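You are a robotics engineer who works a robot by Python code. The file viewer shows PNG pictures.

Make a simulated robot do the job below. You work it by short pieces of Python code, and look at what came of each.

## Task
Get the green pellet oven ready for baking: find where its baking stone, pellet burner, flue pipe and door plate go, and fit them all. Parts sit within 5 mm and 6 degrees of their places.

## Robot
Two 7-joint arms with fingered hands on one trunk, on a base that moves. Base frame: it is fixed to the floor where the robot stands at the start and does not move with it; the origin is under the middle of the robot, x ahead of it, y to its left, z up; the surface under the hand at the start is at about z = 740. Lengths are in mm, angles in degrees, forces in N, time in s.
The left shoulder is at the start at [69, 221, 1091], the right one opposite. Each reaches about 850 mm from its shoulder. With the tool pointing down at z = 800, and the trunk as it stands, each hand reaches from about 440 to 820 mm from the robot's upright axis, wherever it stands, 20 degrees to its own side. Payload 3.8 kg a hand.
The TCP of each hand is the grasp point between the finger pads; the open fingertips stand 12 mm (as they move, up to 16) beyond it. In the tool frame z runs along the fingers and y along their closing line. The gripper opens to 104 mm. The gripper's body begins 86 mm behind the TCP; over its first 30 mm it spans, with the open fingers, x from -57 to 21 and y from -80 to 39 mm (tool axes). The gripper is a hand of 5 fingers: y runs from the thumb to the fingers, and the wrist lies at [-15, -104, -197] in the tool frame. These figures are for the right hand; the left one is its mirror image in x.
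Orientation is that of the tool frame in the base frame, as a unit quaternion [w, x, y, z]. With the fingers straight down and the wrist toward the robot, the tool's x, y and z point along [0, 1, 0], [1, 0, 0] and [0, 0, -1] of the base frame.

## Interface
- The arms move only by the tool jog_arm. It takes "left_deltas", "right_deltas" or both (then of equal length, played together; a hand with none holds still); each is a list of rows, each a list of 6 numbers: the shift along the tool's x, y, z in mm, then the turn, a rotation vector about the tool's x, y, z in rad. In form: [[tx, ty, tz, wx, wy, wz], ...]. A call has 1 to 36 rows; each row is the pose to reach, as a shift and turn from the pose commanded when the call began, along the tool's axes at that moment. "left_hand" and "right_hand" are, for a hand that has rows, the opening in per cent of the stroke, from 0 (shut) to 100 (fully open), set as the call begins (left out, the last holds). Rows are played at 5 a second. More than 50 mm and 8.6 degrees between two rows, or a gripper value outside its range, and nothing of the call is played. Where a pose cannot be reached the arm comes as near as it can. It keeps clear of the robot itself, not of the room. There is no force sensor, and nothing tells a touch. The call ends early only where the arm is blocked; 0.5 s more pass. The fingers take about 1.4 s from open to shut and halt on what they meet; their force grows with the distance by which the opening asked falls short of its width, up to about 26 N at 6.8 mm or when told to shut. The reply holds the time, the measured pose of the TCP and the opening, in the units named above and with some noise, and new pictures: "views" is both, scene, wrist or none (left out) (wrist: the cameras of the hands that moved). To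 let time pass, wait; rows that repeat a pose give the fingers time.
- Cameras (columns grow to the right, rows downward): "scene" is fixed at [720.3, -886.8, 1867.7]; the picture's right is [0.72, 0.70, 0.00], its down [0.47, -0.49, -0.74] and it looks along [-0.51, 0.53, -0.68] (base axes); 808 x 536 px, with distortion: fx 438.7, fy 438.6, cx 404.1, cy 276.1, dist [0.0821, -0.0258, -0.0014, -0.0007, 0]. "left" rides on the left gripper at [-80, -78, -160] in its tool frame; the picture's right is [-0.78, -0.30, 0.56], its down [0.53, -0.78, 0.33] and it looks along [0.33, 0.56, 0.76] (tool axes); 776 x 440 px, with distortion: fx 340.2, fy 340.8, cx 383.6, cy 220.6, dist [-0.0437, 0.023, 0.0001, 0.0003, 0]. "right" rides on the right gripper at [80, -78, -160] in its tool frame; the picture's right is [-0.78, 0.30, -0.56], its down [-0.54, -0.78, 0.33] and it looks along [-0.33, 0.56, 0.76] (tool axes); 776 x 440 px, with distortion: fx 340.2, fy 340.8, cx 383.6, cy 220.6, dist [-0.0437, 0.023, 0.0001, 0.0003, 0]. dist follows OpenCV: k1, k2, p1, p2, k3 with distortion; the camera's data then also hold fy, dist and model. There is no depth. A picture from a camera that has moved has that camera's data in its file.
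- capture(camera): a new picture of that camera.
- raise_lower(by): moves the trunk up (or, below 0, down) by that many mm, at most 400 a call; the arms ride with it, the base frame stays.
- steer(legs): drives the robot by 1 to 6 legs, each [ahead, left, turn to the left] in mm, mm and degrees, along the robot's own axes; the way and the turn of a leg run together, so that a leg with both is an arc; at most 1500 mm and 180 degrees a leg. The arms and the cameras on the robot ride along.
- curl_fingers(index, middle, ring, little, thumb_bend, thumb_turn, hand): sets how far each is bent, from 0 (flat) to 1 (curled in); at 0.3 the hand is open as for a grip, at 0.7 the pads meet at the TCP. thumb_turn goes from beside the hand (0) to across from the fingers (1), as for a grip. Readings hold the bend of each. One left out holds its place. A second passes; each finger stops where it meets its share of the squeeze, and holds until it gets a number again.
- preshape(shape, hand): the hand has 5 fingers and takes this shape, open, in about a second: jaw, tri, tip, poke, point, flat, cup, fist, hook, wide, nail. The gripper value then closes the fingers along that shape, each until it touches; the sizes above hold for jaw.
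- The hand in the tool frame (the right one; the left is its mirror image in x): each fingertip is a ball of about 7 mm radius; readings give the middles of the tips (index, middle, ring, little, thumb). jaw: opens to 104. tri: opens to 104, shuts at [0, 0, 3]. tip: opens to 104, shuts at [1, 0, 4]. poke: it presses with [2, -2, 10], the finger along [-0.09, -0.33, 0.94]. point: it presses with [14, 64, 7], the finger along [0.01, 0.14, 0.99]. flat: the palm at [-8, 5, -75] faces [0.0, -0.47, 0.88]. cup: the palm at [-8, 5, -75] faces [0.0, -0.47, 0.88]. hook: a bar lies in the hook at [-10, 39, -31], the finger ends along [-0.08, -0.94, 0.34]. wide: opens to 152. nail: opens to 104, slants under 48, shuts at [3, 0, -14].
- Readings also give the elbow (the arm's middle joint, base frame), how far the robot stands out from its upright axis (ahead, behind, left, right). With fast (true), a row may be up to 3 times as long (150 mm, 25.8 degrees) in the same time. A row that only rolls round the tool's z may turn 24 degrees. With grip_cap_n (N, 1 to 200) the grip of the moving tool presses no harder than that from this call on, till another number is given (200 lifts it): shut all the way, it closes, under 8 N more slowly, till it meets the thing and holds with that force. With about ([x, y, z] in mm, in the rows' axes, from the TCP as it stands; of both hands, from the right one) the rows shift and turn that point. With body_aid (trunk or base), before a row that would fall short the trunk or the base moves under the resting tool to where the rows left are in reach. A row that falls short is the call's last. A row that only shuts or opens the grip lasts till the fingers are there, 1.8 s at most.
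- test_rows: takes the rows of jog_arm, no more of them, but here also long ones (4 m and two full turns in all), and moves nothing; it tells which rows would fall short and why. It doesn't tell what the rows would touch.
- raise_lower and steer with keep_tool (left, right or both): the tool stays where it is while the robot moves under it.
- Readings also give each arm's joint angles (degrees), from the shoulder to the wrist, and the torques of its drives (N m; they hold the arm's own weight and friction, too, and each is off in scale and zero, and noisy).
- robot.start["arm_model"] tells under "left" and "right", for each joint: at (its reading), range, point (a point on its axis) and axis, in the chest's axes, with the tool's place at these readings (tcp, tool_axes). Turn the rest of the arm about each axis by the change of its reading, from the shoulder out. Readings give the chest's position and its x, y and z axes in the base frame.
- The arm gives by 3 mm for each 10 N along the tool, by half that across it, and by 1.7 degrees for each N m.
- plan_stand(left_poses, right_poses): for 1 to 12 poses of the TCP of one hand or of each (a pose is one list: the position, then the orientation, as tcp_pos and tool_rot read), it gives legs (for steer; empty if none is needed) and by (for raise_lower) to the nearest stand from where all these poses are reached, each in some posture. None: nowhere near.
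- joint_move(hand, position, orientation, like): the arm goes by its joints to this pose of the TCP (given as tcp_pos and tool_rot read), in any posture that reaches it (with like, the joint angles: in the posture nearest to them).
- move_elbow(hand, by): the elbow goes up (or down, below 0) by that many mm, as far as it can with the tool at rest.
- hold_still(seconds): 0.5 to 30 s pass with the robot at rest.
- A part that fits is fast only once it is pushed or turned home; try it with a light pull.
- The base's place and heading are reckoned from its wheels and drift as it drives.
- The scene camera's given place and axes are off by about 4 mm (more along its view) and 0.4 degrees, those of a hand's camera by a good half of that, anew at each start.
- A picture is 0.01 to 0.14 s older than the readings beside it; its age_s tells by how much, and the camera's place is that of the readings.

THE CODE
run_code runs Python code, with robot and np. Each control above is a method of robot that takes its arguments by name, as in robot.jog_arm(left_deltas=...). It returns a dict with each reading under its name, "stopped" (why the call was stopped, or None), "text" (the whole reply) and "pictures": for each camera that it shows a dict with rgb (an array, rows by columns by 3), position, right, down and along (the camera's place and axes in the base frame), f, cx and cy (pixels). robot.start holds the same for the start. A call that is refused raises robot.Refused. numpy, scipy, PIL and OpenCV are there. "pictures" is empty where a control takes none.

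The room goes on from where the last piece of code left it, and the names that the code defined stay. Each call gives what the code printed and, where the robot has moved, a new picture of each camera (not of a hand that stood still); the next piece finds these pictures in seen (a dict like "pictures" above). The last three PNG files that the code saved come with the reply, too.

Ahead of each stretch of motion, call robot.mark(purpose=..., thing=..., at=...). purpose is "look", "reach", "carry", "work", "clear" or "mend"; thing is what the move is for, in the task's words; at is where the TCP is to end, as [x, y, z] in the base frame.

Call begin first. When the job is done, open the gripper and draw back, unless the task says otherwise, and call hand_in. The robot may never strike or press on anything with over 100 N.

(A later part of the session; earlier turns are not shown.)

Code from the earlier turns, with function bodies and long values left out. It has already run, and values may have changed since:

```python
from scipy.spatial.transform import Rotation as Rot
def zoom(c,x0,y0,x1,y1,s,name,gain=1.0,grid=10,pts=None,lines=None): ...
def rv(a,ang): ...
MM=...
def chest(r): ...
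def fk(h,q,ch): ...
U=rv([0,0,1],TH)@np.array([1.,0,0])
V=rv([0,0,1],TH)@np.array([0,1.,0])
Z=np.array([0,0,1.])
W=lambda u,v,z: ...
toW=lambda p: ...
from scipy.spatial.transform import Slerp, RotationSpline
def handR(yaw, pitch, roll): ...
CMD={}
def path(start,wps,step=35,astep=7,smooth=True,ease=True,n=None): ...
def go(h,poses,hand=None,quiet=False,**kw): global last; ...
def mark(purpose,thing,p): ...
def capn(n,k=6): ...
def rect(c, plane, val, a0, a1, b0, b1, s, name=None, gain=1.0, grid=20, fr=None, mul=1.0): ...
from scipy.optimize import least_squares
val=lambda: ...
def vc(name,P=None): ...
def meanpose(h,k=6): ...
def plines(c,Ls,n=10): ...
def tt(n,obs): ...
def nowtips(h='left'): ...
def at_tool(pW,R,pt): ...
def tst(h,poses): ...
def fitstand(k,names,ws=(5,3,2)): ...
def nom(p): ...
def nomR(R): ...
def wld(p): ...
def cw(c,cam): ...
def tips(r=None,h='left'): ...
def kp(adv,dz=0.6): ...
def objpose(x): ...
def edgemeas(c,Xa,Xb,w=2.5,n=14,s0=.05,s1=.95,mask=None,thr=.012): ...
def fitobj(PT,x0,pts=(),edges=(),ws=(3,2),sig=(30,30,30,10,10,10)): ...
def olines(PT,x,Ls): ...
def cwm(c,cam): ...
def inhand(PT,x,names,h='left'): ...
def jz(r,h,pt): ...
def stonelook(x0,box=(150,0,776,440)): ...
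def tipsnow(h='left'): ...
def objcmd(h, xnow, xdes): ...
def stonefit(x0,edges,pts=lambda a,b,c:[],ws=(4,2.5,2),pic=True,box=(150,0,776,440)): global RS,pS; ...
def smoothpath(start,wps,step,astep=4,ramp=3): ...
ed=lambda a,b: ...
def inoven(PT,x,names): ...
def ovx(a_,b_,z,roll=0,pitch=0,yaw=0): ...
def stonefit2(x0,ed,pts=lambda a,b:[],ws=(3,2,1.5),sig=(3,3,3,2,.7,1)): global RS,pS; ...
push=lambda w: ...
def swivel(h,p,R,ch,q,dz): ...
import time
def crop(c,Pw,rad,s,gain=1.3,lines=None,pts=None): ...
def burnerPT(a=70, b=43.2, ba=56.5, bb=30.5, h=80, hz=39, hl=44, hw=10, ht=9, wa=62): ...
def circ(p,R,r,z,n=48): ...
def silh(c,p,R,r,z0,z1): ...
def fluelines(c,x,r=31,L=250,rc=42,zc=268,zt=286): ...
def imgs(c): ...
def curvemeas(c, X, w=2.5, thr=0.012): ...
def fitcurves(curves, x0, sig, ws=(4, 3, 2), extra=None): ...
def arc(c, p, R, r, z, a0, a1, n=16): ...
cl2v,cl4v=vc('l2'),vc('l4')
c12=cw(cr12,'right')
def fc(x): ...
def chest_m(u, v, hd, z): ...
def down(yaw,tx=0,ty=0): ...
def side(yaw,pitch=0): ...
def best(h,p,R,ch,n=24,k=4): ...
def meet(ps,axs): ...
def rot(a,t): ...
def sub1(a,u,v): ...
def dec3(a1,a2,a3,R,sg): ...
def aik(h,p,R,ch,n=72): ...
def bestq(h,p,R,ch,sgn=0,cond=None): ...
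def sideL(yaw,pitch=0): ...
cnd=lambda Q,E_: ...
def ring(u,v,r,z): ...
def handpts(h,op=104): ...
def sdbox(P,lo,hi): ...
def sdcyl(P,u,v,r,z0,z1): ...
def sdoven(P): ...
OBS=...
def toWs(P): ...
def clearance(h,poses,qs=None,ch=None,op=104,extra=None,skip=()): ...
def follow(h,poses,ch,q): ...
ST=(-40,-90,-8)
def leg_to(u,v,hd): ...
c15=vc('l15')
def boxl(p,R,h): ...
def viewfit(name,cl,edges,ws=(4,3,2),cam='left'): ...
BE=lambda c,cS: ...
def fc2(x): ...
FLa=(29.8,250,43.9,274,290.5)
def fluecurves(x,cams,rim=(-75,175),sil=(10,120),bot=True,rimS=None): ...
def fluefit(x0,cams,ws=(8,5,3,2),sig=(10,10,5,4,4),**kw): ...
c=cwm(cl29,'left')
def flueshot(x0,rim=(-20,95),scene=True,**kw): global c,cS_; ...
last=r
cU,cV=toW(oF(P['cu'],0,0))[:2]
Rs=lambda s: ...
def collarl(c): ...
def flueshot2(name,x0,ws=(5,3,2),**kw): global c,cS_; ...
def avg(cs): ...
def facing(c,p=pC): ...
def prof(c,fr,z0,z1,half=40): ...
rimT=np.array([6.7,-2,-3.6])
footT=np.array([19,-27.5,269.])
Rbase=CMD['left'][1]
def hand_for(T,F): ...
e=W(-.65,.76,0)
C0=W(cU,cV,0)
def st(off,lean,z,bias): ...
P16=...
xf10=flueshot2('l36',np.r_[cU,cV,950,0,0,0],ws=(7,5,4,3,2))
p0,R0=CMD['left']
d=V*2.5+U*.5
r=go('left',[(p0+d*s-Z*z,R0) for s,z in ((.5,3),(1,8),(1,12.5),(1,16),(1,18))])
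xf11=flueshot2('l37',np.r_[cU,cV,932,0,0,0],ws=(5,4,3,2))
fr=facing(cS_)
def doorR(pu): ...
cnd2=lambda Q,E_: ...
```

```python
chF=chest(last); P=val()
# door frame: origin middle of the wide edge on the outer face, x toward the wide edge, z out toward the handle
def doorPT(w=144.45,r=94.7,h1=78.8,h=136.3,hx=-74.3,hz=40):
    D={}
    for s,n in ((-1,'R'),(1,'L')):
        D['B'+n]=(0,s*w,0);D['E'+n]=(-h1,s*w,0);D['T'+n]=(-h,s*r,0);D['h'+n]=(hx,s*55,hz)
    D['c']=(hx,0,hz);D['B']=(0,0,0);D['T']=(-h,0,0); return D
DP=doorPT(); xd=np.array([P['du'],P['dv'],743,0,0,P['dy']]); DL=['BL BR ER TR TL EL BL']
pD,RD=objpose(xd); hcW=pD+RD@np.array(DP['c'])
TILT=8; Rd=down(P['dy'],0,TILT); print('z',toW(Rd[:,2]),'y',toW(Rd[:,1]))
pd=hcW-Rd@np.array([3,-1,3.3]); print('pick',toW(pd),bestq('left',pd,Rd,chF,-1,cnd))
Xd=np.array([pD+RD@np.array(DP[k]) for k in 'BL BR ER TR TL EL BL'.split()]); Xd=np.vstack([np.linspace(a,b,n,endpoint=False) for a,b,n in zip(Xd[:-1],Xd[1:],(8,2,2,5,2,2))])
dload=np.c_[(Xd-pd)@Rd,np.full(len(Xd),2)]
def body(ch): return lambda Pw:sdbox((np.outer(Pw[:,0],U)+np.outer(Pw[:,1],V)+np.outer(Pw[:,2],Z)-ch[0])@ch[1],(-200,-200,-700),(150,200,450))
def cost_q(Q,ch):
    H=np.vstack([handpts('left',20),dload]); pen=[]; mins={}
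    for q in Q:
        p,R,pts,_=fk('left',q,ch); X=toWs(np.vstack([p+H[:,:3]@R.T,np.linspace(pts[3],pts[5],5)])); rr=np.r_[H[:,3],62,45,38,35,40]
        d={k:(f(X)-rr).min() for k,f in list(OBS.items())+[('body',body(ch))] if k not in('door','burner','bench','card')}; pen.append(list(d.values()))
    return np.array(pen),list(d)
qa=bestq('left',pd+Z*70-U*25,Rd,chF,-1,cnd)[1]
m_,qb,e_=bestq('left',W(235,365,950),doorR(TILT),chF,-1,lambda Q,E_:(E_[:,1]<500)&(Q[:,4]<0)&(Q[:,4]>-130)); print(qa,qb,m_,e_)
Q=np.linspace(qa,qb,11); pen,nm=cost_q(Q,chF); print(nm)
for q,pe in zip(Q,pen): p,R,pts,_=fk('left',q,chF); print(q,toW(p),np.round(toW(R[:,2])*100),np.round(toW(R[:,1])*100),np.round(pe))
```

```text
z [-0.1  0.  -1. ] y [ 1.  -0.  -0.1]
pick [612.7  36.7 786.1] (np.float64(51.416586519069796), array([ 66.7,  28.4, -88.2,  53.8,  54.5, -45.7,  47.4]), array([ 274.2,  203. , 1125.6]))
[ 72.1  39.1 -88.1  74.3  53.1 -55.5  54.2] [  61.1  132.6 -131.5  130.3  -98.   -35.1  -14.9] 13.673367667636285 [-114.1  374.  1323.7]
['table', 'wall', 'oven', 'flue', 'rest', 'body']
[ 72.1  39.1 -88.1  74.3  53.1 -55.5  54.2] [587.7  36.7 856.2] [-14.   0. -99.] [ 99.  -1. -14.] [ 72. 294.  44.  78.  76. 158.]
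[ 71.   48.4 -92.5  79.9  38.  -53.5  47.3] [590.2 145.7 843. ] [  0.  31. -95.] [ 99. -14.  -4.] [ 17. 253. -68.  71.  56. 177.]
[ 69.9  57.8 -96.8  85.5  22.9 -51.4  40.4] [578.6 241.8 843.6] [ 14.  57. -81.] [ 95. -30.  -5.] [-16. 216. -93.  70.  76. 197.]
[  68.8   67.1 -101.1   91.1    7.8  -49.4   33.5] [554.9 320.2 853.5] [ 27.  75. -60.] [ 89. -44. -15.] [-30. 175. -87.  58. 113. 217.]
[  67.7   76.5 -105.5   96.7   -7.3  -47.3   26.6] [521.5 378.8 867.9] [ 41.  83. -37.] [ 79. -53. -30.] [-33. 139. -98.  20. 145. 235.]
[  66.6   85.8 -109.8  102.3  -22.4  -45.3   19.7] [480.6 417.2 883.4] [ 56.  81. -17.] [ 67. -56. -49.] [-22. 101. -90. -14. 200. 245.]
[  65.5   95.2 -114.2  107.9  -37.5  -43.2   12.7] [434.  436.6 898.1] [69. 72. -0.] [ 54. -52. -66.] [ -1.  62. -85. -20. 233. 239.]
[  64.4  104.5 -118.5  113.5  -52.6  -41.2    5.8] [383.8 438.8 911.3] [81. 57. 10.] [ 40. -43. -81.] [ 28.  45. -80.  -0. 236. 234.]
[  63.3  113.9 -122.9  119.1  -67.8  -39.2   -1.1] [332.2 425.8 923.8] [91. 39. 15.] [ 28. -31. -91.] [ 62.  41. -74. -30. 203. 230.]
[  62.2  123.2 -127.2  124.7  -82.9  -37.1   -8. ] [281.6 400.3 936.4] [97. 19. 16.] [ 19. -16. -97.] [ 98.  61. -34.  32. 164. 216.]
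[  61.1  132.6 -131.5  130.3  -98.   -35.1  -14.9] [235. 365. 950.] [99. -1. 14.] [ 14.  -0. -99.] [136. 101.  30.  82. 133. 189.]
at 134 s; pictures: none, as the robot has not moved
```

```python
ST2=(-160,-150,-3); chB=chest_m(*ST2,1247)
PU=12
for zz in (945,865): print(bestq('left',W(262,377,zz),doorR(PU),chB,-1,cnd2))
pl=pd+Z*110-U*10; qa=follow('left',path((pd,Rd),[(pl,Rd)],n=4),chF,bestq('left',pd,Rd,chF,-1,cnd)[1])[0][-1]; pa,Ra,_,_=fk('left',qa,chB); print('after drive',toW(pa),qa)
pe_=W(240,377,948); m_,qb,e_=bestq('left',pe_,doorR(PU),chB,-1,lambda Q,E_:(E_[:,1]<500)&(Q[:,4]<0)&(Q[:,4]>-130)&(Q[:,5]<-25)); print(qb,m_,e_)
from scipy.interpolate import CubicSpline
rg=MM['left']['rng']
def qpath(x,n=16): return CubicSpline([0,1/3,2/3,1],np.vstack([qa,x.reshape(2,7),qb]),bc_type='natural')(np.linspace(0,1,n))
def fres(x):
    Q=qpath(x); pen,_=cost_q(Q,chB); PR=[fk('left',q,chB)[:2] for q in Q]
    dp=np.diff([a[0] for a in PR],axis=0); dr=[np.degrees(Rot.from_matrix(b[1]@a[1].T).as_rotvec()) for a,b in zip(PR[:-1],PR[1:])]
    want=np.minimum(70,np.maximum(pen[0],pen[-1])*0+70); lim=np.minimum(want,pen[-1]+np.linspace(300,0,len(Q))[:,None]); lim=np.minimum(lim,pen[0]+np.linspace(0,300,len(Q))[:,None])
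    mg=np.minimum(Q-rg[:,0],rg[:,1]-Q)
    return np.r_[np.clip(lim-pen,0,None).ravel()*1.0,dp.ravel()*.25,np.ravel(dr)*1.0,np.diff(Q,axis=0).ravel()*.5,np.clip(22-mg,0,None).ravel()*2,np.clip(Q[:,5]+22,0,None)*2]
x0=np.r_[qa+(qb-qa)/3,qa+(qb-qa)*2/3]; x0[3]+=25; x0[10]+=20
t0=time.time(); s=least_squares(fres,x0,max_nfev=25,diff_step=1e-3); print(time.time()-t0,s.cost)
Q=qpath(s.x,13); pen,nm=cost_q(Q,chB); print(nm)
for q,pe in zip(Q,pen): p,R,pts,_=fk('left',q,chB); print(np.round(q),np.round(toW(p)),np.round(toW(R[:,2])*100),np.round(toW(R[:,1])*100),np.round(pe))
```

```text
(np.float64(36.66177428044011), array([ 47. , 104.6, -98.9, 107.3, -82.6, -29.9,  -8.8]), array([-143.6,  360.9, 1274.5]))
(np.float64(40.988394957252694), array([-25. ,  19.6,  36.9,  94.1,  87.6, -33.7, 115.1]), array([-223.3,  189.6,  996.4]))
after drive [466.   31.1 896.5] [ 75.3  38.8 -85.9  73.6  56.3 -59.2  50.6]
[  53.4  108.1 -106.2  109.9  -86.1  -30.1   -7.8] 34.12718584939404 [-163.2  358.4 1279.2]
4.7942163944244385 6117.30014864534
['table', 'wall', 'oven', 'flue', 'rest', 'body']
[ 75.  39. -86.  74.  56. -59.  51.] [466.  31. 896.] [-14.  -1. -99.] [ 99.   7. -14.] [112. 330.  45. 191.  85. 160.]
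[ 78.  44. -85.  88.  52. -65.  45.] [439.  20. 942.] [ -8.  14. -99.] [ 99. -12.  -9.] [140. 309.  74. 184. 121. 171.]
[ 81.  50. -85. 101.  47. -69.  38.] [410.  23. 980.] [  4.  28. -96.] [ 95. -30.  -5.] [158. 285. 115. 184. 140. 182.]
[ 82.  57. -87. 113.  41. -70.  32.] [ 385.   44. 1005.] [ 19.  41. -89.] [ 89. -46.  -2.] [161. 258. 132. 174. 137. 176.]
[ 81.  67. -89. 124.  31. -66.  24.] [ 364.   79. 1013.] [ 36.  50. -79.] [ 80. -59.  -1.] [150. 228. 127. 145. 123. 161.]
[ 78.  80. -93. 131.  19. -56.  15.] [ 338.  125. 1004.] [ 53.  55. -65.] [ 69. -72.  -6.] [127. 200.  78. 111. 101. 146.]
[ 74.  94. -99. 137.   3. -43.   6.] [301. 169. 988.] [ 67.  55. -49.] [ 54. -82. -19.] [ 96. 185.  33.  93.  70. 127.]
[  68.  106. -104.  139.  -13.  -30.   -1.] [254. 207. 969.] [ 79.  50. -35.] [ 37. -85. -39.] [ 65. 187.  52. 100.  84. 127.]
[  64.  115. -107.  138.  -29.  -20.   -7.] [210. 243. 949.] [ 87.  43. -26.] [ 20. -77. -60.] [ 61. 196.  64. 123. 137. 147.]
[  60.  118. -109.  134.  -45.  -17.  -10.] [185. 284. 934.] [ 92.  35. -17.] [  9. -61. -79.] [ 75. 202.  69. 132. 158. 178.]
[  57.  117. -109.  127.  -59.  -18.  -11.] [186. 327. 929.] [96. 27. -6.] [  5. -40. -92.] [ 76. 145.  63. 125. 154. 211.]
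[  55.  114. -108.  119.  -73.  -23.  -10.] [208. 361. 935.] [99. 16.  7.] [ 10. -18. -98.] [ 93. 102.  46. 105. 142. 238.]
[  53.  108. -106.  110.  -86.  -30.   -8.] [240. 377. 948.] [98. -1. 21.] [ 21.  -0. -98.] [137.  89.  21.  83. 140. 246.]
at 134 s; pictures: none, as the robot has not moved
```

```python
def plan(ST2,lift,PU=12,verbose=True):
    global qa,qb,chB
    chB=chest_m(*ST2,1247); q=bestq('left',pd,Rd,chF,-1,cnd)[1]
    qa=follow('left',path((pd,Rd),[lift],n=5),chF,q)[0][-1]
    pe_=W(236,377,946); Qs,El,mg=aik('left',pe_,doorR(PU),chB); ok=(Qs[:,5]<-24)&(Qs[:,4]<0)&(np.array([toW(e)[1] for e in El])<500)
    i=np.argmin(np.where(ok,np.linalg.norm(Qs-qa,axis=1)-2*np.minimum(mg,30),1e9)); qb=Qs[i]
    x0=np.r_[qa+(qb-qa)/3,qa+(qb-qa)*2/3]; x0[3]+=25; x0[10]+=20
    s=least_squares(fres,x0,max_nfev=25,diff_step=1e-3); Q=qpath(s.x,13); pen,nm=cost_q(Q,chB)
    drive=np.array([cost_q([qa],chest_m(*(np.array(ST)*(1-t)+np.array(ST2)*t),1247))[0][0] for t in np.linspace(0,1,6)]).min(0)
    print(ST2,'cost',round(s.cost),'q4max',Q[:,3].max().round(),'q6max',Q[:,5].max().round(),'clear',pen[:-1].min(0).round(),'drive',drive.round(),'end',qb.round())
    if verbose:
        for q,pe in zip(Q,pen): p,R,pts,_=fk('left',q,chB); print(np.round(q),np.round(toW(p)),np.round(toW(R[:,2])*100),np.round(toW(R[:,1])*100),np.round(pe))
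    return s.x
for st_,lf in [((-160,-200,0),(W(590,20,910),Rd)),((-160,-180,6),(W(590,-20,920),rv(Z,-10)@Rd)),((-160,-160,12),(W(580,-60,930),rv(Z,-15)@Rd)),((-160,-220,6),(W(590,10,910),rv(Z,-10)@Rd))]:
    plan(st_,lf,verbose=False)
```

```text
(-160, -200, 0) cost 3163 q4max 126.0 q6max -31.0 clear [ 67. 147.  53. 123.  67.  96.] drive [126. 294.  61.  70.  99. 161.] end [ 40. 104. -93. 100. -98. -31.   8.]
(-160, -180, 6) cost 3475 q4max 131.0 q6max -21.0 clear [ 62. 138.  38.  99.  67. 135.] drive [136. 313.  38.  78. 109. 154.] end [ 12.  99. -61. 102. -91. -27.   1.]
(-160, -160, 12) cost 3411 q4max 129.0 q6max -24.0 clear [ 65. 117.   8. 123.  64.  76.] drive [146. 308.   8.  88. 119. 148.] end [-39.  99.  -7. 102. -84. -24.  -8.]
(-160, -220, 6) cost 3080 q4max 129.0 q6max -21.0 clear [ 66. 132.  46. 102.  64. 151.] drive [126. 295.  49.  70.  99. 161.] end [  22.   97.  -69.   93. -107.  -27.   16.]
at 134 s; pictures: none, as the robot has not moved
```

```python
ST2=(-160,-200,0); p0,R0=CMD['left']; yy=R0[:,1]
P17=[(p0+Z*z-yy*s,R0) for z,s in ((2,0),(2.8,.5),(3,1.5),(7,2.5),(20,2.5),(38,2.5),(50,2.5))]
Rdn=nomR(Rd); pdn=nom(pd); sl=Slerp([0,1],Rot.from_matrix([R0,Rdn])); Rs=lambda s:sl(s).as_matrix()
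wps=[(W(415,290,1262),Rs(.1)),(W(490,140,1190),Rs(.4)),(W(575,60,1010),Rs(.8)),(pdn+Z*100-U*3,Rdn),(pdn+Z*45,Rdn)]
P18=smoothpath(P17[-1],wps,step=42,astep=7,ramp=2)
q18,es=follow('left',P17+P18,chest(last),np.array(last['left_joint angles'])); print(len(P18),es.max(),q18[::4],q18[-1],clearance('left',P18,q18[7:],chest(last)),clearance('left',P18[5:],q18[12:],chest(last)),tst('left',P17+P18))
mark('clear','flue pipe',P17[-1][0]); r=go('left',P17,hand=100); tips(r)
xf12=flueshot2('l38',xf11,ws=(5,4,3,2))
zoom(c,340,180,640,440,4,'a.png',1.8,lines=plines(c,fluelines(c,xf12,*FLa),3)); zoom(cS_,560,140,740,350,5,'b.png',1.5)
```

```text
19 0.02367892436764326 [[102.3 106.1 -73.7  97.1 113.6 -79.  -27.5]
 [103.  104.8 -71.3  95.7 113.2 -82.  -26.4]
 [104.3  99.1 -65.9  96.7 109.9 -86.2 -17.2]
 [101.   83.9 -67.8 108.4  95.2 -79.6  12.9]
 [ 93.4  65.7 -77.2 104.3  75.8 -72.5  34.7]
 [ 83.5  48.5 -85.7  86.9  62.4 -64.   47.2]
 [ 72.9  33.5 -90.2  63.3  57.  -51.4  49.6]] [ 72.   32.7 -90.4  61.7  56.7 -50.1  49.5] {'table': (72, 18, 'hand1'), 'wall': (116, 0, 'hand17'), 'flue': (15, 0, 'hand4'), 'rest': (108, 18, 'hand4'), 'door': (48, 18, 'hand1')} {'table': (72, 13, 'hand1'), 'flue': (54, 8, 'arm0'), 'rest': (108, 13, 'hand4'), 'door': (48, 13, 'hand1')} every row is in reach
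left t 136.3 stopped None tcpW [ 387.9  371.9 1248.3] err [-3.  -1.3  0.6] angerr [ 0.3 -0.1 -0. ] open 103.6
   q [103.3, 102.2, -66.4, 93.5, 112.3, -86.6, -24.4] tq [3.84, -2.23, 6.42, 0.62, 0.33, 0.83, 0.08] elbow [  22.8  416.4 1251.7] out [537.0, 381.0, 636.0, 515.0]
open 103.6 [[-6.0, 56.9, 3.3], [11.3, 59.1, 4.1], [28.6, 59.2, -0.2], [42.9, 57.4, -18.2], [0.0, -58.3, 1.9]] [0.3, 0.3, 0.3, 0.3, 0.3, 0.97]
[[ 433.6  338.5 1250.9]
 [ 444.3  352.3 1249.6]
 [ 452.8  367.5 1253.2]
 [ 457.2  382.3 1270.3]
 [ 337.2  401.  1240.6]]
{'l38_t0': 0.7, 'l38_t1': 0.11, 'l38_t2': -0.36, 'l38_r0': -0.16, 'l38_r1': 0.1, 'l38_r2': -0.13}
x [392.95, 377.1, 929.81, -0.41, -0.17] sd [0.27, 0.2, 0.83, 0.06, 0.08] rms 0.4 n [11, 12, 14, 26, 11, 12, 8]
foot off [0.7 0.5]
rim [10.7 -5.6 43.4]
foot [ 22.2 -31.6 315.9]
at 136 s; pictures: scene, left, a.png, b.png
```

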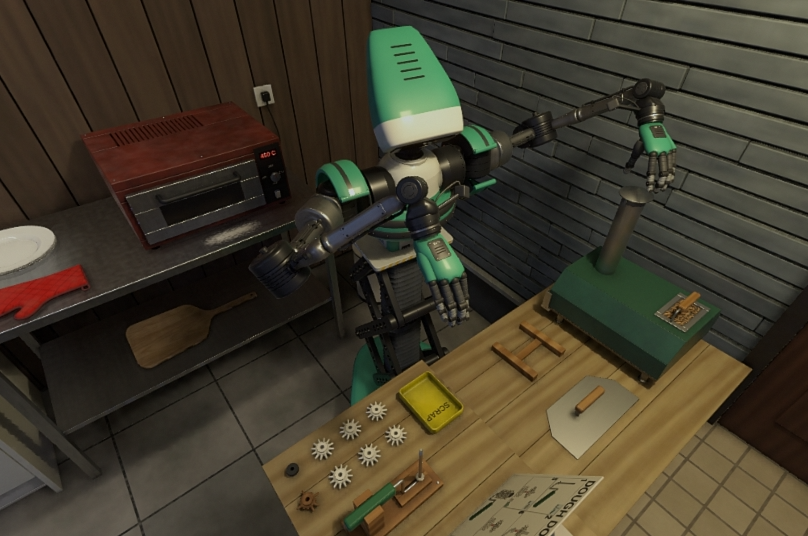

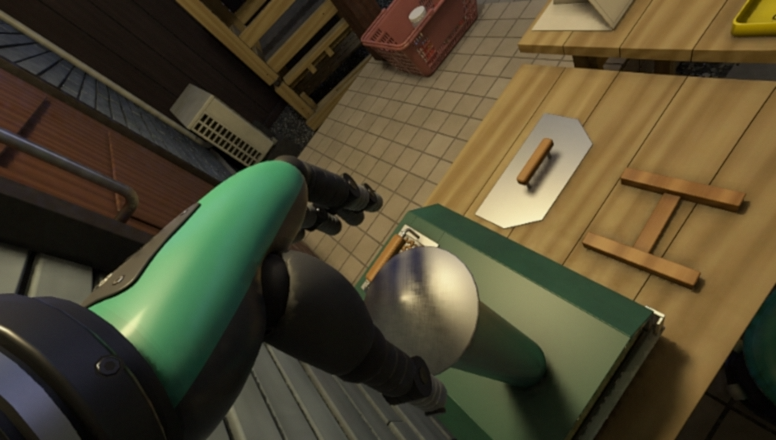

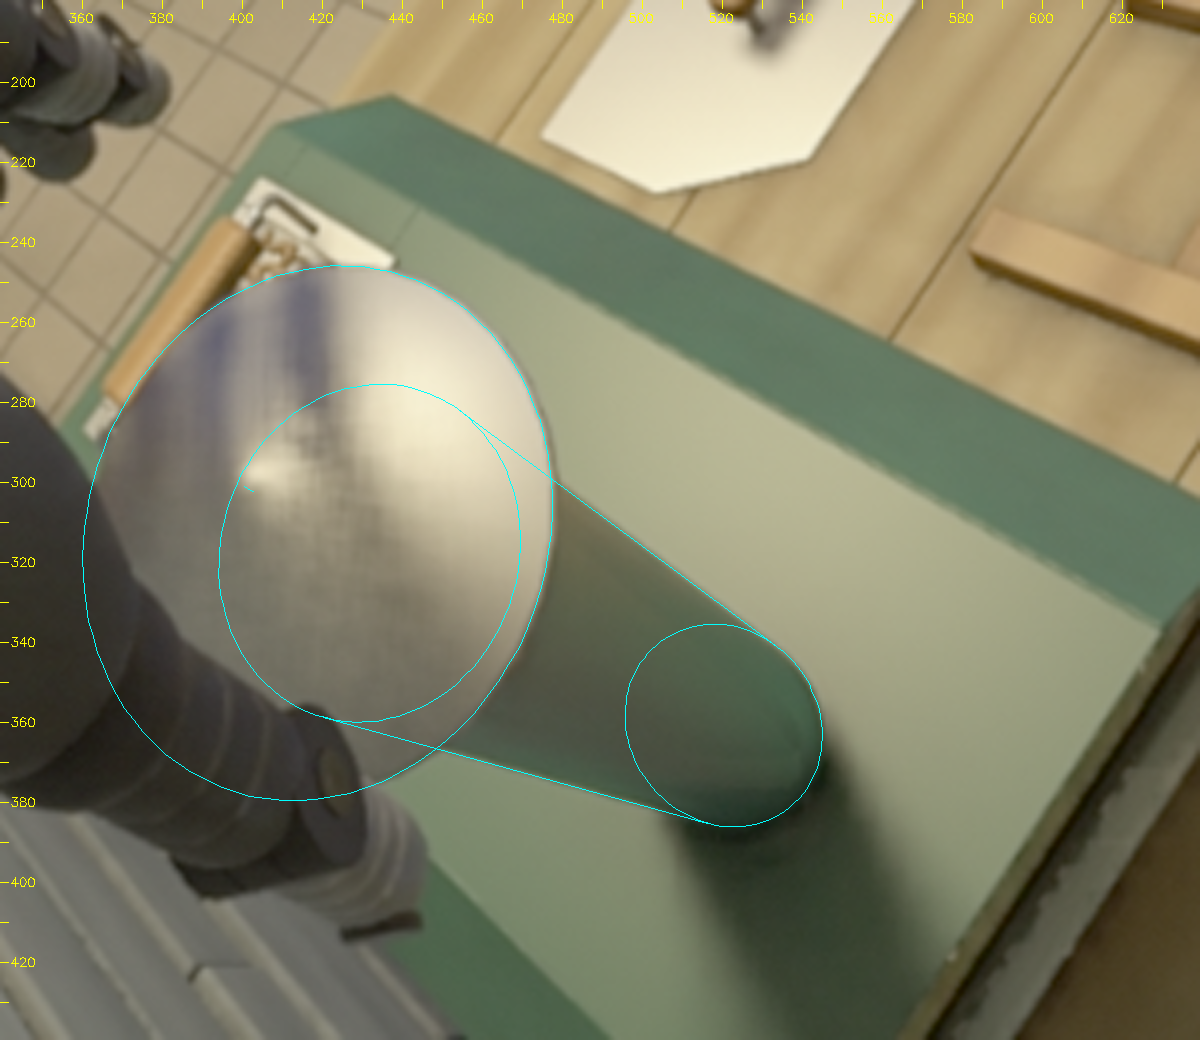

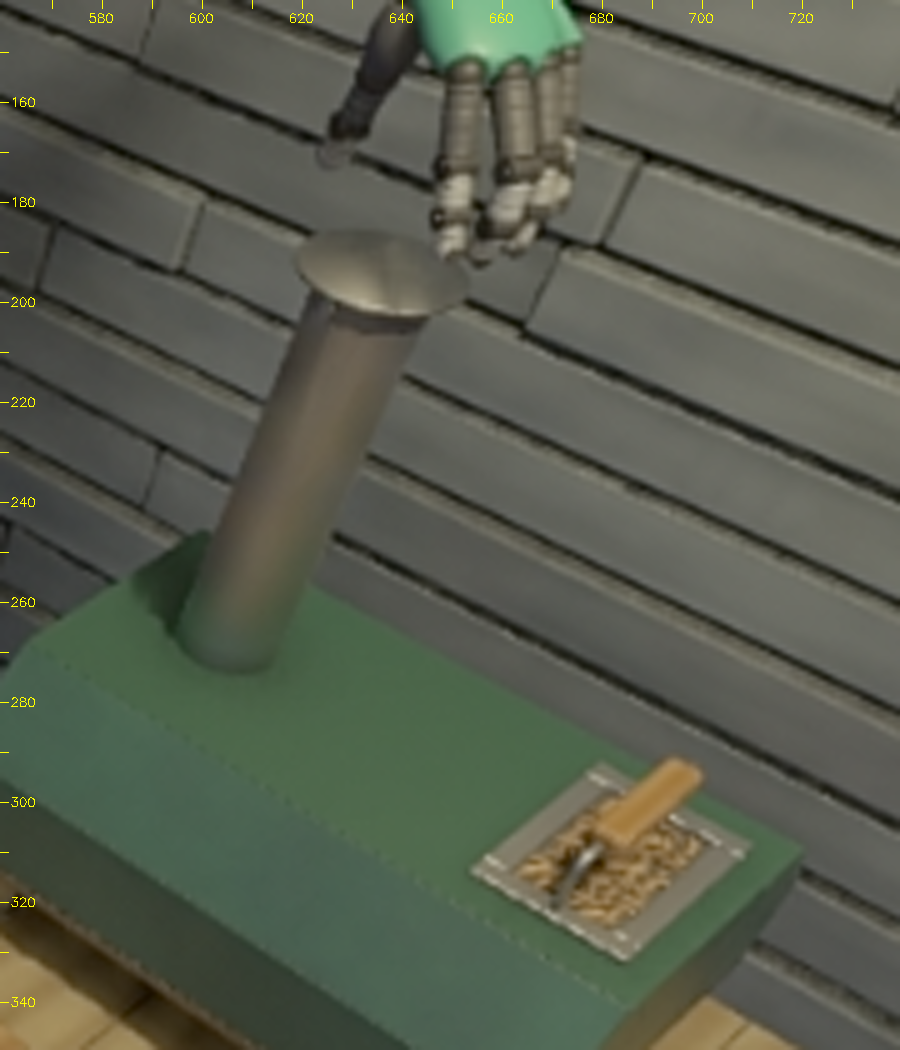

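```python
wps=[(W(402,290,1266),Rs(.08)),(W(452,115,1215),Rs(.35)),(W(555,30,1025),Rs(.78)),(pdn+Z*100-U*6,Rdn),(pdn+Z*45,Rdn)]
P18=smoothpath(CMD['left'],wps,step=42,astep=7,ramp=2)
q18,es=follow('left',P18,chest(last),np.array(last['left_joint angles'])); cl_=clearance('left',P18[4:],q18[4:],chest(last)); print(len(P18),es.max(),cl_,clearance('left',P18[:4],q18[:4],chest(last)),tst('left',P18))
assert cl_['flue'][0]>50
mark('reach','door plate',pdn); r=go('left',P18,hand=56); tips(r)
cl39=capn('left',5); c=cwm(cl39,'left'); cR39=cwm(capn('right',4),'right'); cS39=cw(capn('scene',5),'scene')
def barl(x,w=10,h=9,l=55,hx=-74.3,hz=40):
    p,R=objpose(x); return boxl(p+R@np.array([hx,0,hz]),R,np.array([w,l,h]))
zoom(c,250,100,776,440,2.8,'a.png',1.1,lines=plines(c,olines(DP,xd,DL)+barl(xd),6)); zoom(c,330,200,560,400,6,'b.png',1.3)
```

```text
20 0.025496578447728013 {'table': (72, 15, 'hand1'), 'flue': (54, 9, 'arm0'), 'rest': (108, 15, 'hand4'), 'door': (48, 15, 'hand1')} {'wall': (116, 0, 'hand17'), 'flue': (15, 0, 'hand4')} every row is in reach
left t 140.7 stopped None tcpW [611.9  36.7 831. ] err [-1.6  0.2 -0.1] angerr [0.1 0.1 0.1] open 58.1
   q [72.2, 33.1, -90.4, 62.7, 56.5, -50.6, 50.1] tq [16.68, 2.11, 5.82, 1.66, -0.4, 0.52, 0.08] elbow [ 278.3  224.4 1150. ] out [697.0, 381.0, 421.0, 514.0]
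open 58.1 [[-5.8, 36.4, 4.8], [10.7, 36.3, 4.5], [27.1, 36.7, 0.9], [41.6, 37.6, -12.3], [0.6, -36.9, 2.8]] [0.47, 0.48, 0.48, 0.48, 0.48, 1.0]
[[646.4  30.8 821.1]
 [646.5  47.3 821.4]
 [647.6  63.6 825. ]
 [650.5  78.1 837.9]
 [574.2  37.8 833.4]]
at 141 s; pictures: scene, left, a.png, b.png
```

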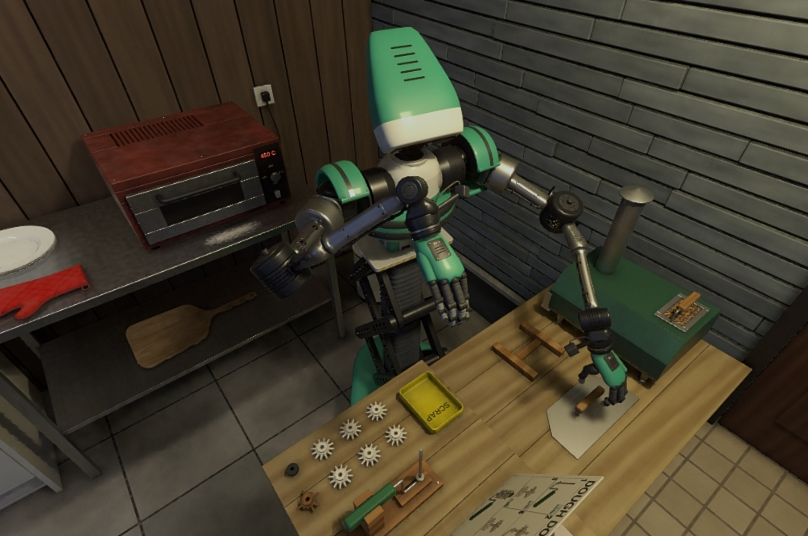

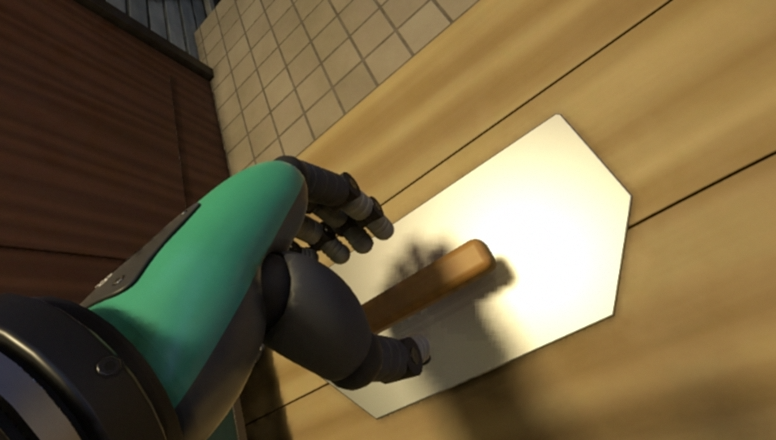

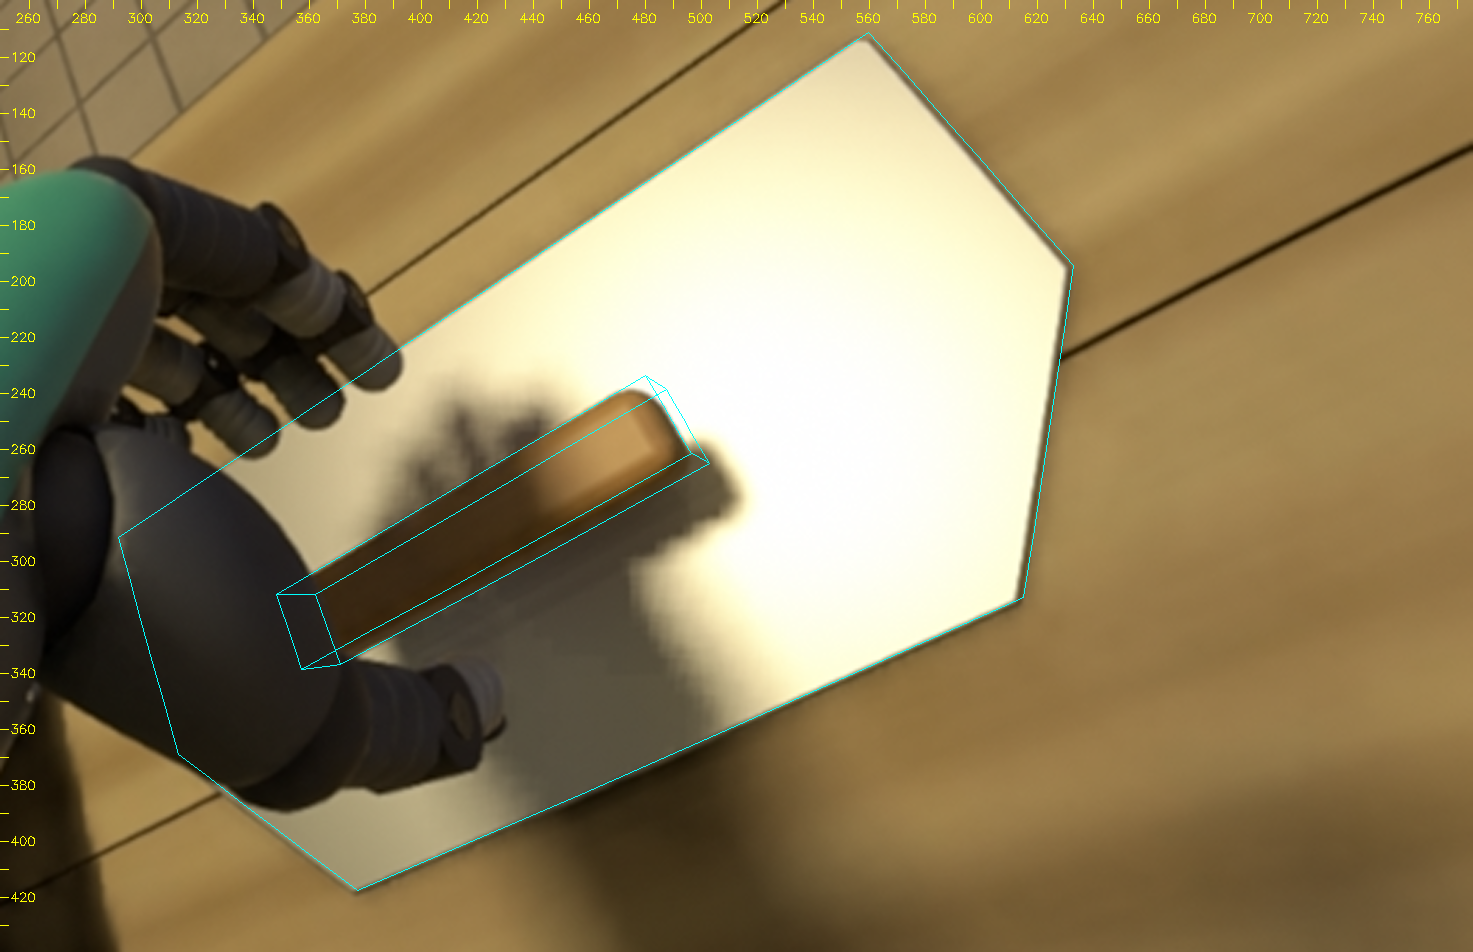

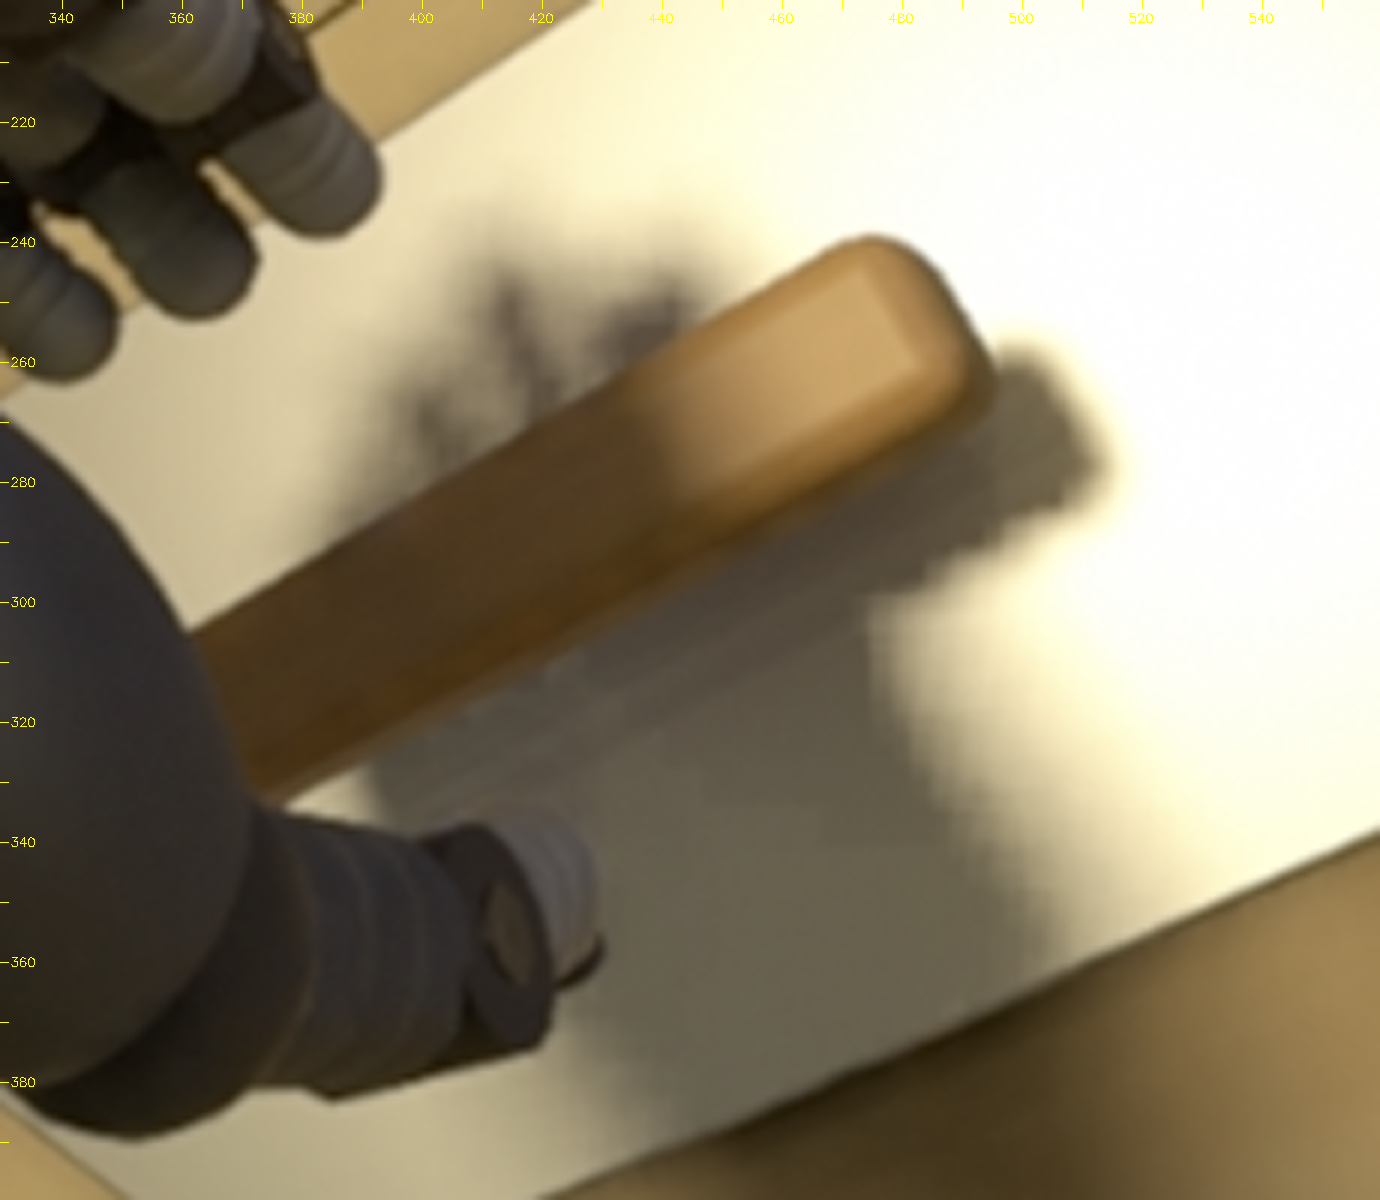

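```python
c39=c; cams=[c39,vc('l1'),vc('l0'),vc('r0'),c12,c15,cl4v]
def barsil(c_,x,l0=-38,l1=38):
    hx,hz,w,h,r=x; p,R=objpose(xd); q=R.T@(c_['position']-p)-np.array([hx,0,hz]); a=np.linspace(0,2*np.pi,145)
    sec=np.c_[np.sign(np.cos(a))*(w-r)+r*np.cos(a),np.sign(np.sin(a))*(h-r)+r*np.sin(a)]; d=sec-q[[0,2]]; ang_=np.arctan2(d[:,0]*-q[2]-d[:,1]*-q[0],d@-q[[0,2]])
    return [np.linspace(p+R@np.array([hx+sec[i,0],l0,hz+sec[i,1]]),p+R@np.array([hx+sec[i,0],l1,hz+sec[i,1]]),10) for i in (ang_.argmin(),ang_.argmax())]
cs=[dict(k,mask=None) for k in cams]
xbar=fitcurves(lambda x:[(k,X) for j,k in enumerate(cs) for X in barsil(k,x,*((-38,20) if j==0 else (-38,38)))],[-74.3,40,10,9,4.5],[2,3,1.5,2,.7],ws=(2.5,2,1.5))
A_=rect(cl4v,'u',611,120,-40,730,820,8,'a.png',1.5,10)
zoom(cl4v,470,360,590,430,10,'b.png',1.5,lines=plines(cl4v,barsil(cl4v,xbar)+olines(DP,xd,DL),4))
```

```text
x [-73.33, 40.85, 9.46, 11.13, 4.02] sd [0.13, 0.24, 0.2, 0.26, 0.63] rms 0.49 n [10, 5, 10, 10, 9, 9, 10, 10, 10, 10, 8, 8, 7, 10]
at 141 s; pictures: a.png, b.png
```

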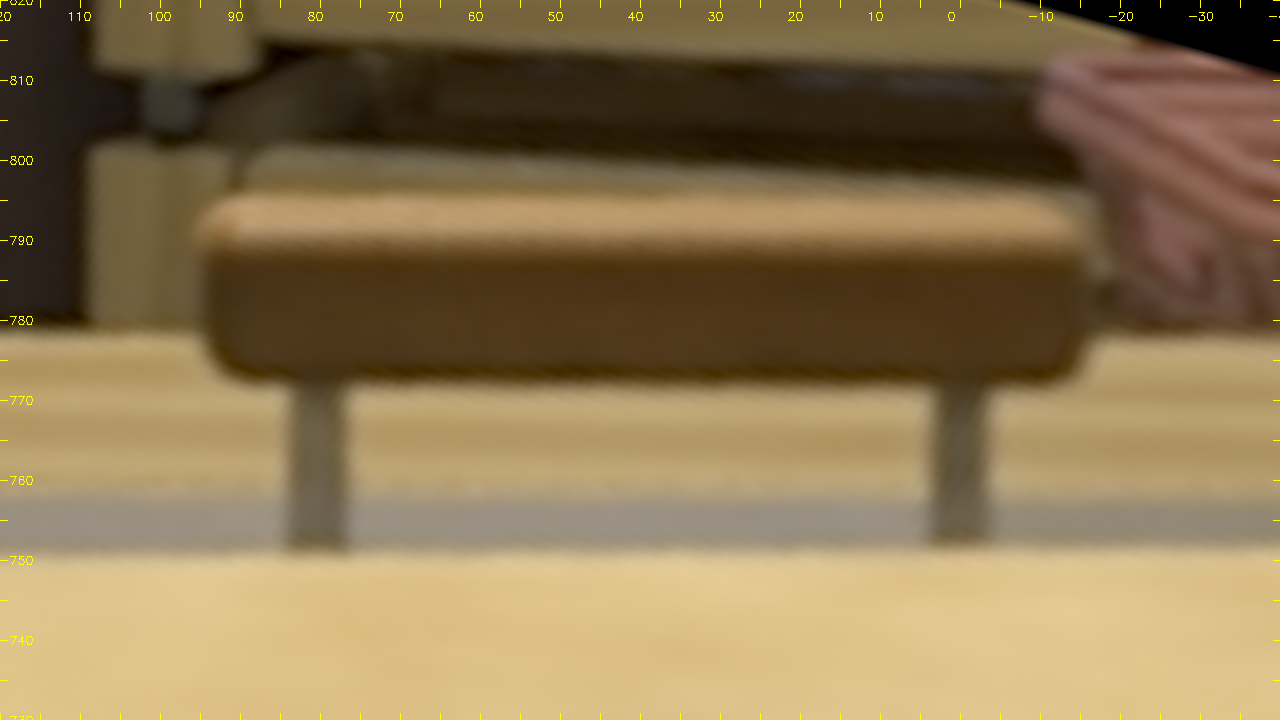

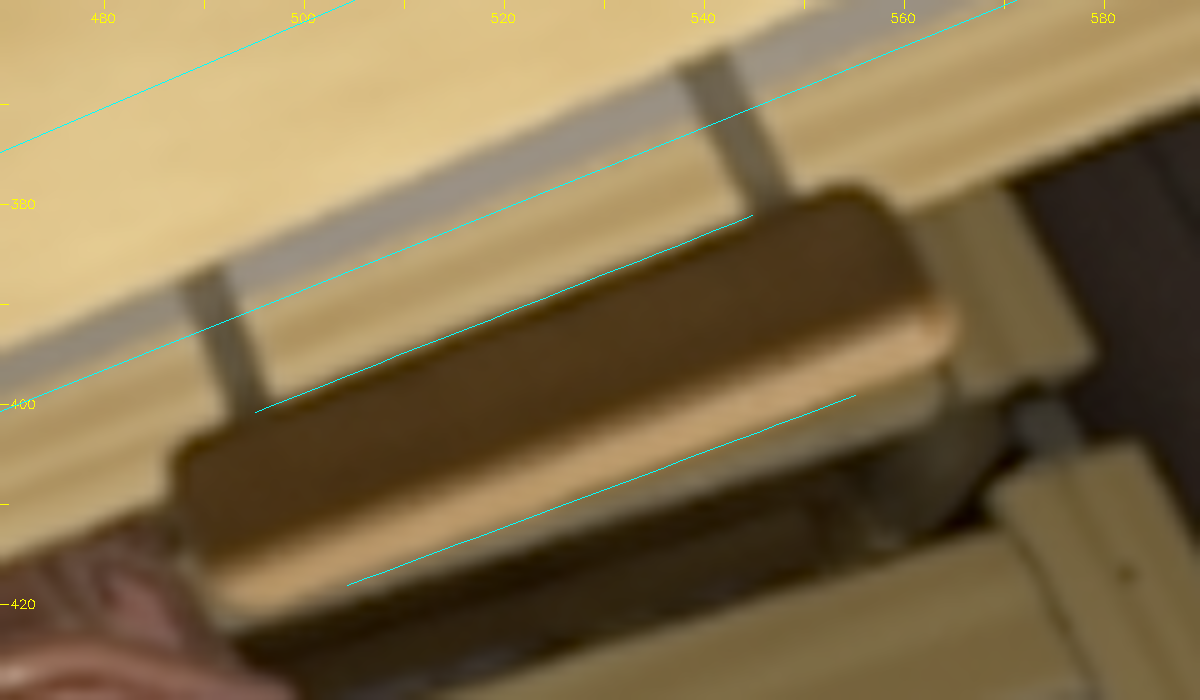

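```python
DP=doorPT(hx=-73.6,hz=41,w=144.0,r=94.3); hcW=pD+RD@np.array(DP['c'])+V*1.0
pdn=nom(hcW-Rd@np.array([4,-1.2,3.0]))+U*1.3; print(toW(pdn)); p0,R0=CMD['left']
r=go('left',[(p0+(pdn-p0)*s,R0) for s in (.2,.58,.88,1)]); tips(r)
c=cwm(capn('left',3),'left'); zoom(c,250,100,776,440,2.5,'a.png',1.1,lines=plines(c,olines(DP,xd,DL)+barl(xd,hx=-73.6,hz=41,h=10.5),6))
```

```text
[615.6  36.5 786.8]
left t 142.0 stopped None tcpW [615.2  36.4 787. ] err [-0.5 -0.2  0.2] angerr [ 0.1 -0.   0.1] open 58.1
   q [68.5, 27.9, -91.7, 53.0, 56.8, -44.6, 48.2] tq [17.12, 2.09, 5.07, 1.51, -0.38, 0.45, 0.1] elbow [ 275.7  200.2 1133.3] out [700.0, 381.0, 396.0, 514.0]
open 58.1 [[-5.8, 36.4, 4.8], [10.7, 36.3, 4.5], [27.1, 36.7, 0.9], [41.6, 37.6, -12.3], [0.6, -36.9, 2.8]] [0.47, 0.48, 0.48, 0.48, 0.48, 1.0]
[[649.7  30.4 777.2]
 [649.8  46.9 777.5]
 [650.9  63.3 781.1]
 [653.7  77.7 794. ]
 [577.5  37.4 789.3]]
at 142 s; pictures: scene, left, a.png
```

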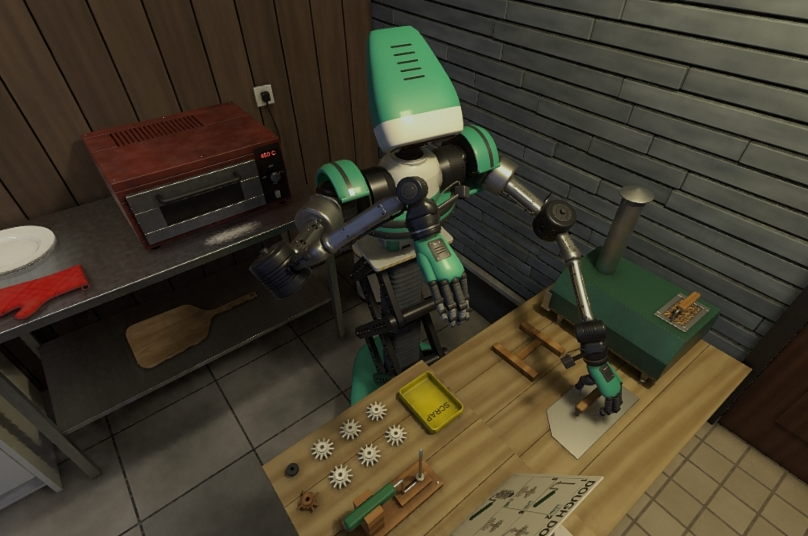

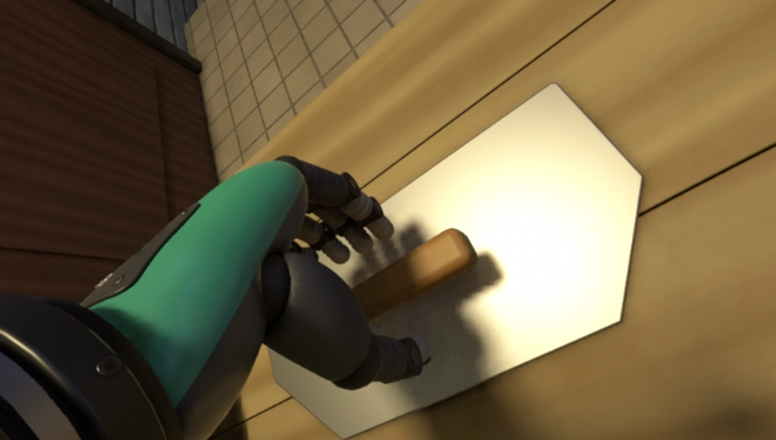

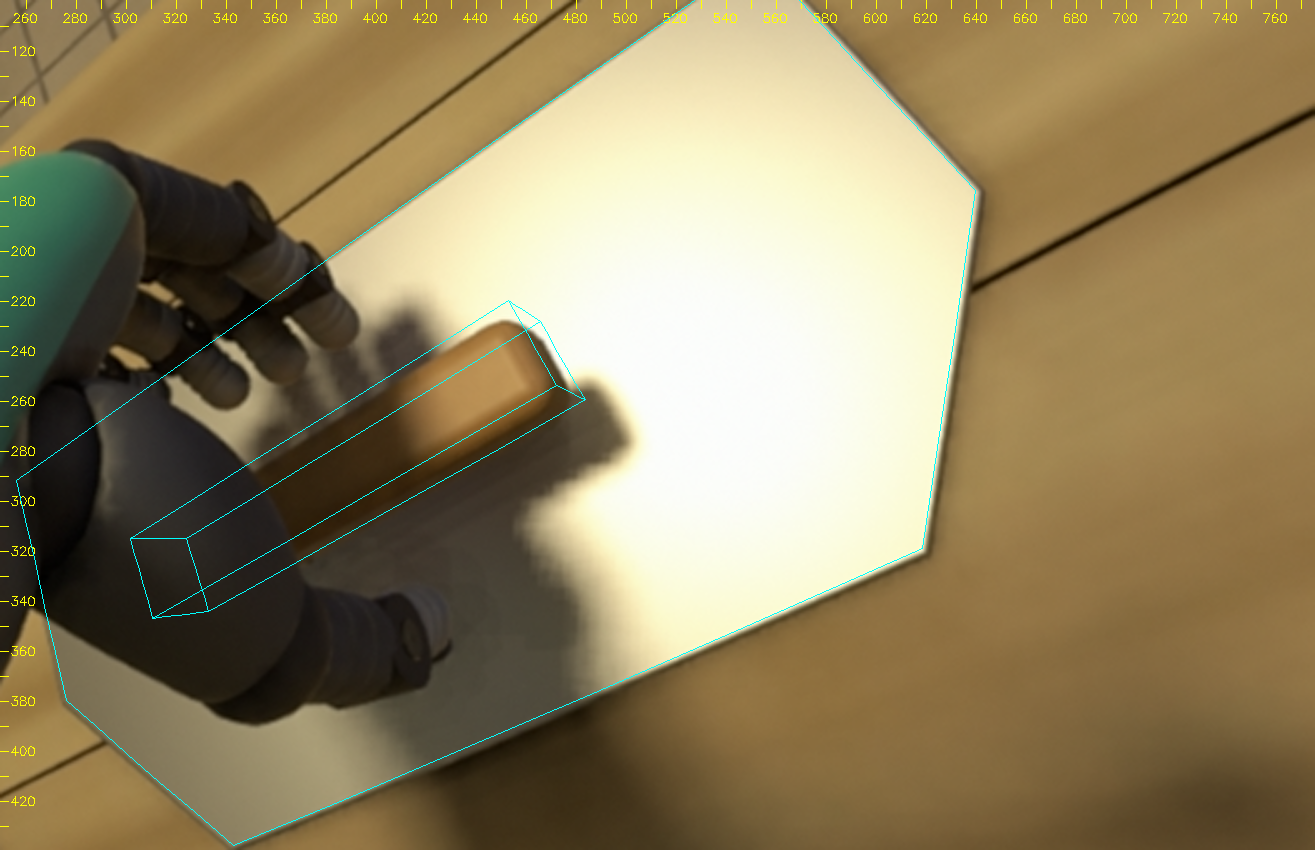

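```python
r=go('left',[CMD['left']],hand=0); tips(r); tipsnow()
DE=lambda c:[(c,'BR','BL',.03,.45),(c,'BR','ER'),(c,'ER','TR'),(c,'TR','TL'),(c,'TL','EL',.05,.7)]
def doorshot(x0,ws=(8,5,3,2),sig=(15,15,15,8,8,8),extra=[]):
    global c
    c=cwm(capn('left',4),'left'); x=fitobj(DP,x0,edges=DE(c)+extra,ws=ws,sig=sig); t,R=inhand(DP,x,['c']); 
    print('in hand: rot',np.degrees(Rot.from_matrix(R@np.array([[0,1,0],[1,0,0],[0,0,-1.]]).T).as_rotvec())); return x
xd1=doorshot(xd); zoom(c,250,60,776,440,2.5,'a.png',1.1,lines=plines(c,olines(DP,xd1,DL),6))
```

```text
left t 144.1 stopped None tcpW [615.2  36.5 787.3] err [-0.5 -0.1  0.5] angerr [-0.1  0.   0. ] open 14.8
   q [68.5, 28.0, -91.7, 53.1, 56.7, -44.5, 48.2] tq [16.52, 2.04, 4.94, 1.63, -0.23, 0.47, 0.1] elbow [ 275.4  201.6 1130.4] out [685.0, 381.0, 396.0, 514.0]
open 14.8 [[-6.6, 11.5, 4.0], [11.1, 13.3, 3.7], [28.1, 12.9, 1.6], [41.9, 10.5, -11.4], [-0.6, -19.4, 3.2]] [0.66, 0.66, 0.66, 0.69, 0.62, 1.0]
[[625.1  29.9 781.7]
 [627.2  47.5 781.7]
 [627.2  64.6 783.8]
 [626.8  78.4 797. ]
 [594.7  36.2 786.8]]
tool [[-4.0, 12.0, 4.0], [13.0, 13.0, 5.0], [30.0, 13.0, 1.0], [44.0, 11.0, -12.0], [3.0, -20.0, 3.0]] W [[626.0, 30.0, 782.0], [626.0, 47.0, 781.0], [627.0, 64.0, 784.0], [627.0, 79.0, 797.0], [594.0, 37.0, 787.0]]
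pose [684.23, 38.9, 743.94, 0.18, 0.17, -0.55] sd [0.15, 0.18, 0.52, 0.3, 0.47, 0.11] rms 0.5 n 69
c [ 5.2 -3.4  2.6]
in hand: rot [-7.7  0.4 -0.1]
at 144 s; pictures: scene, left, a.png
```

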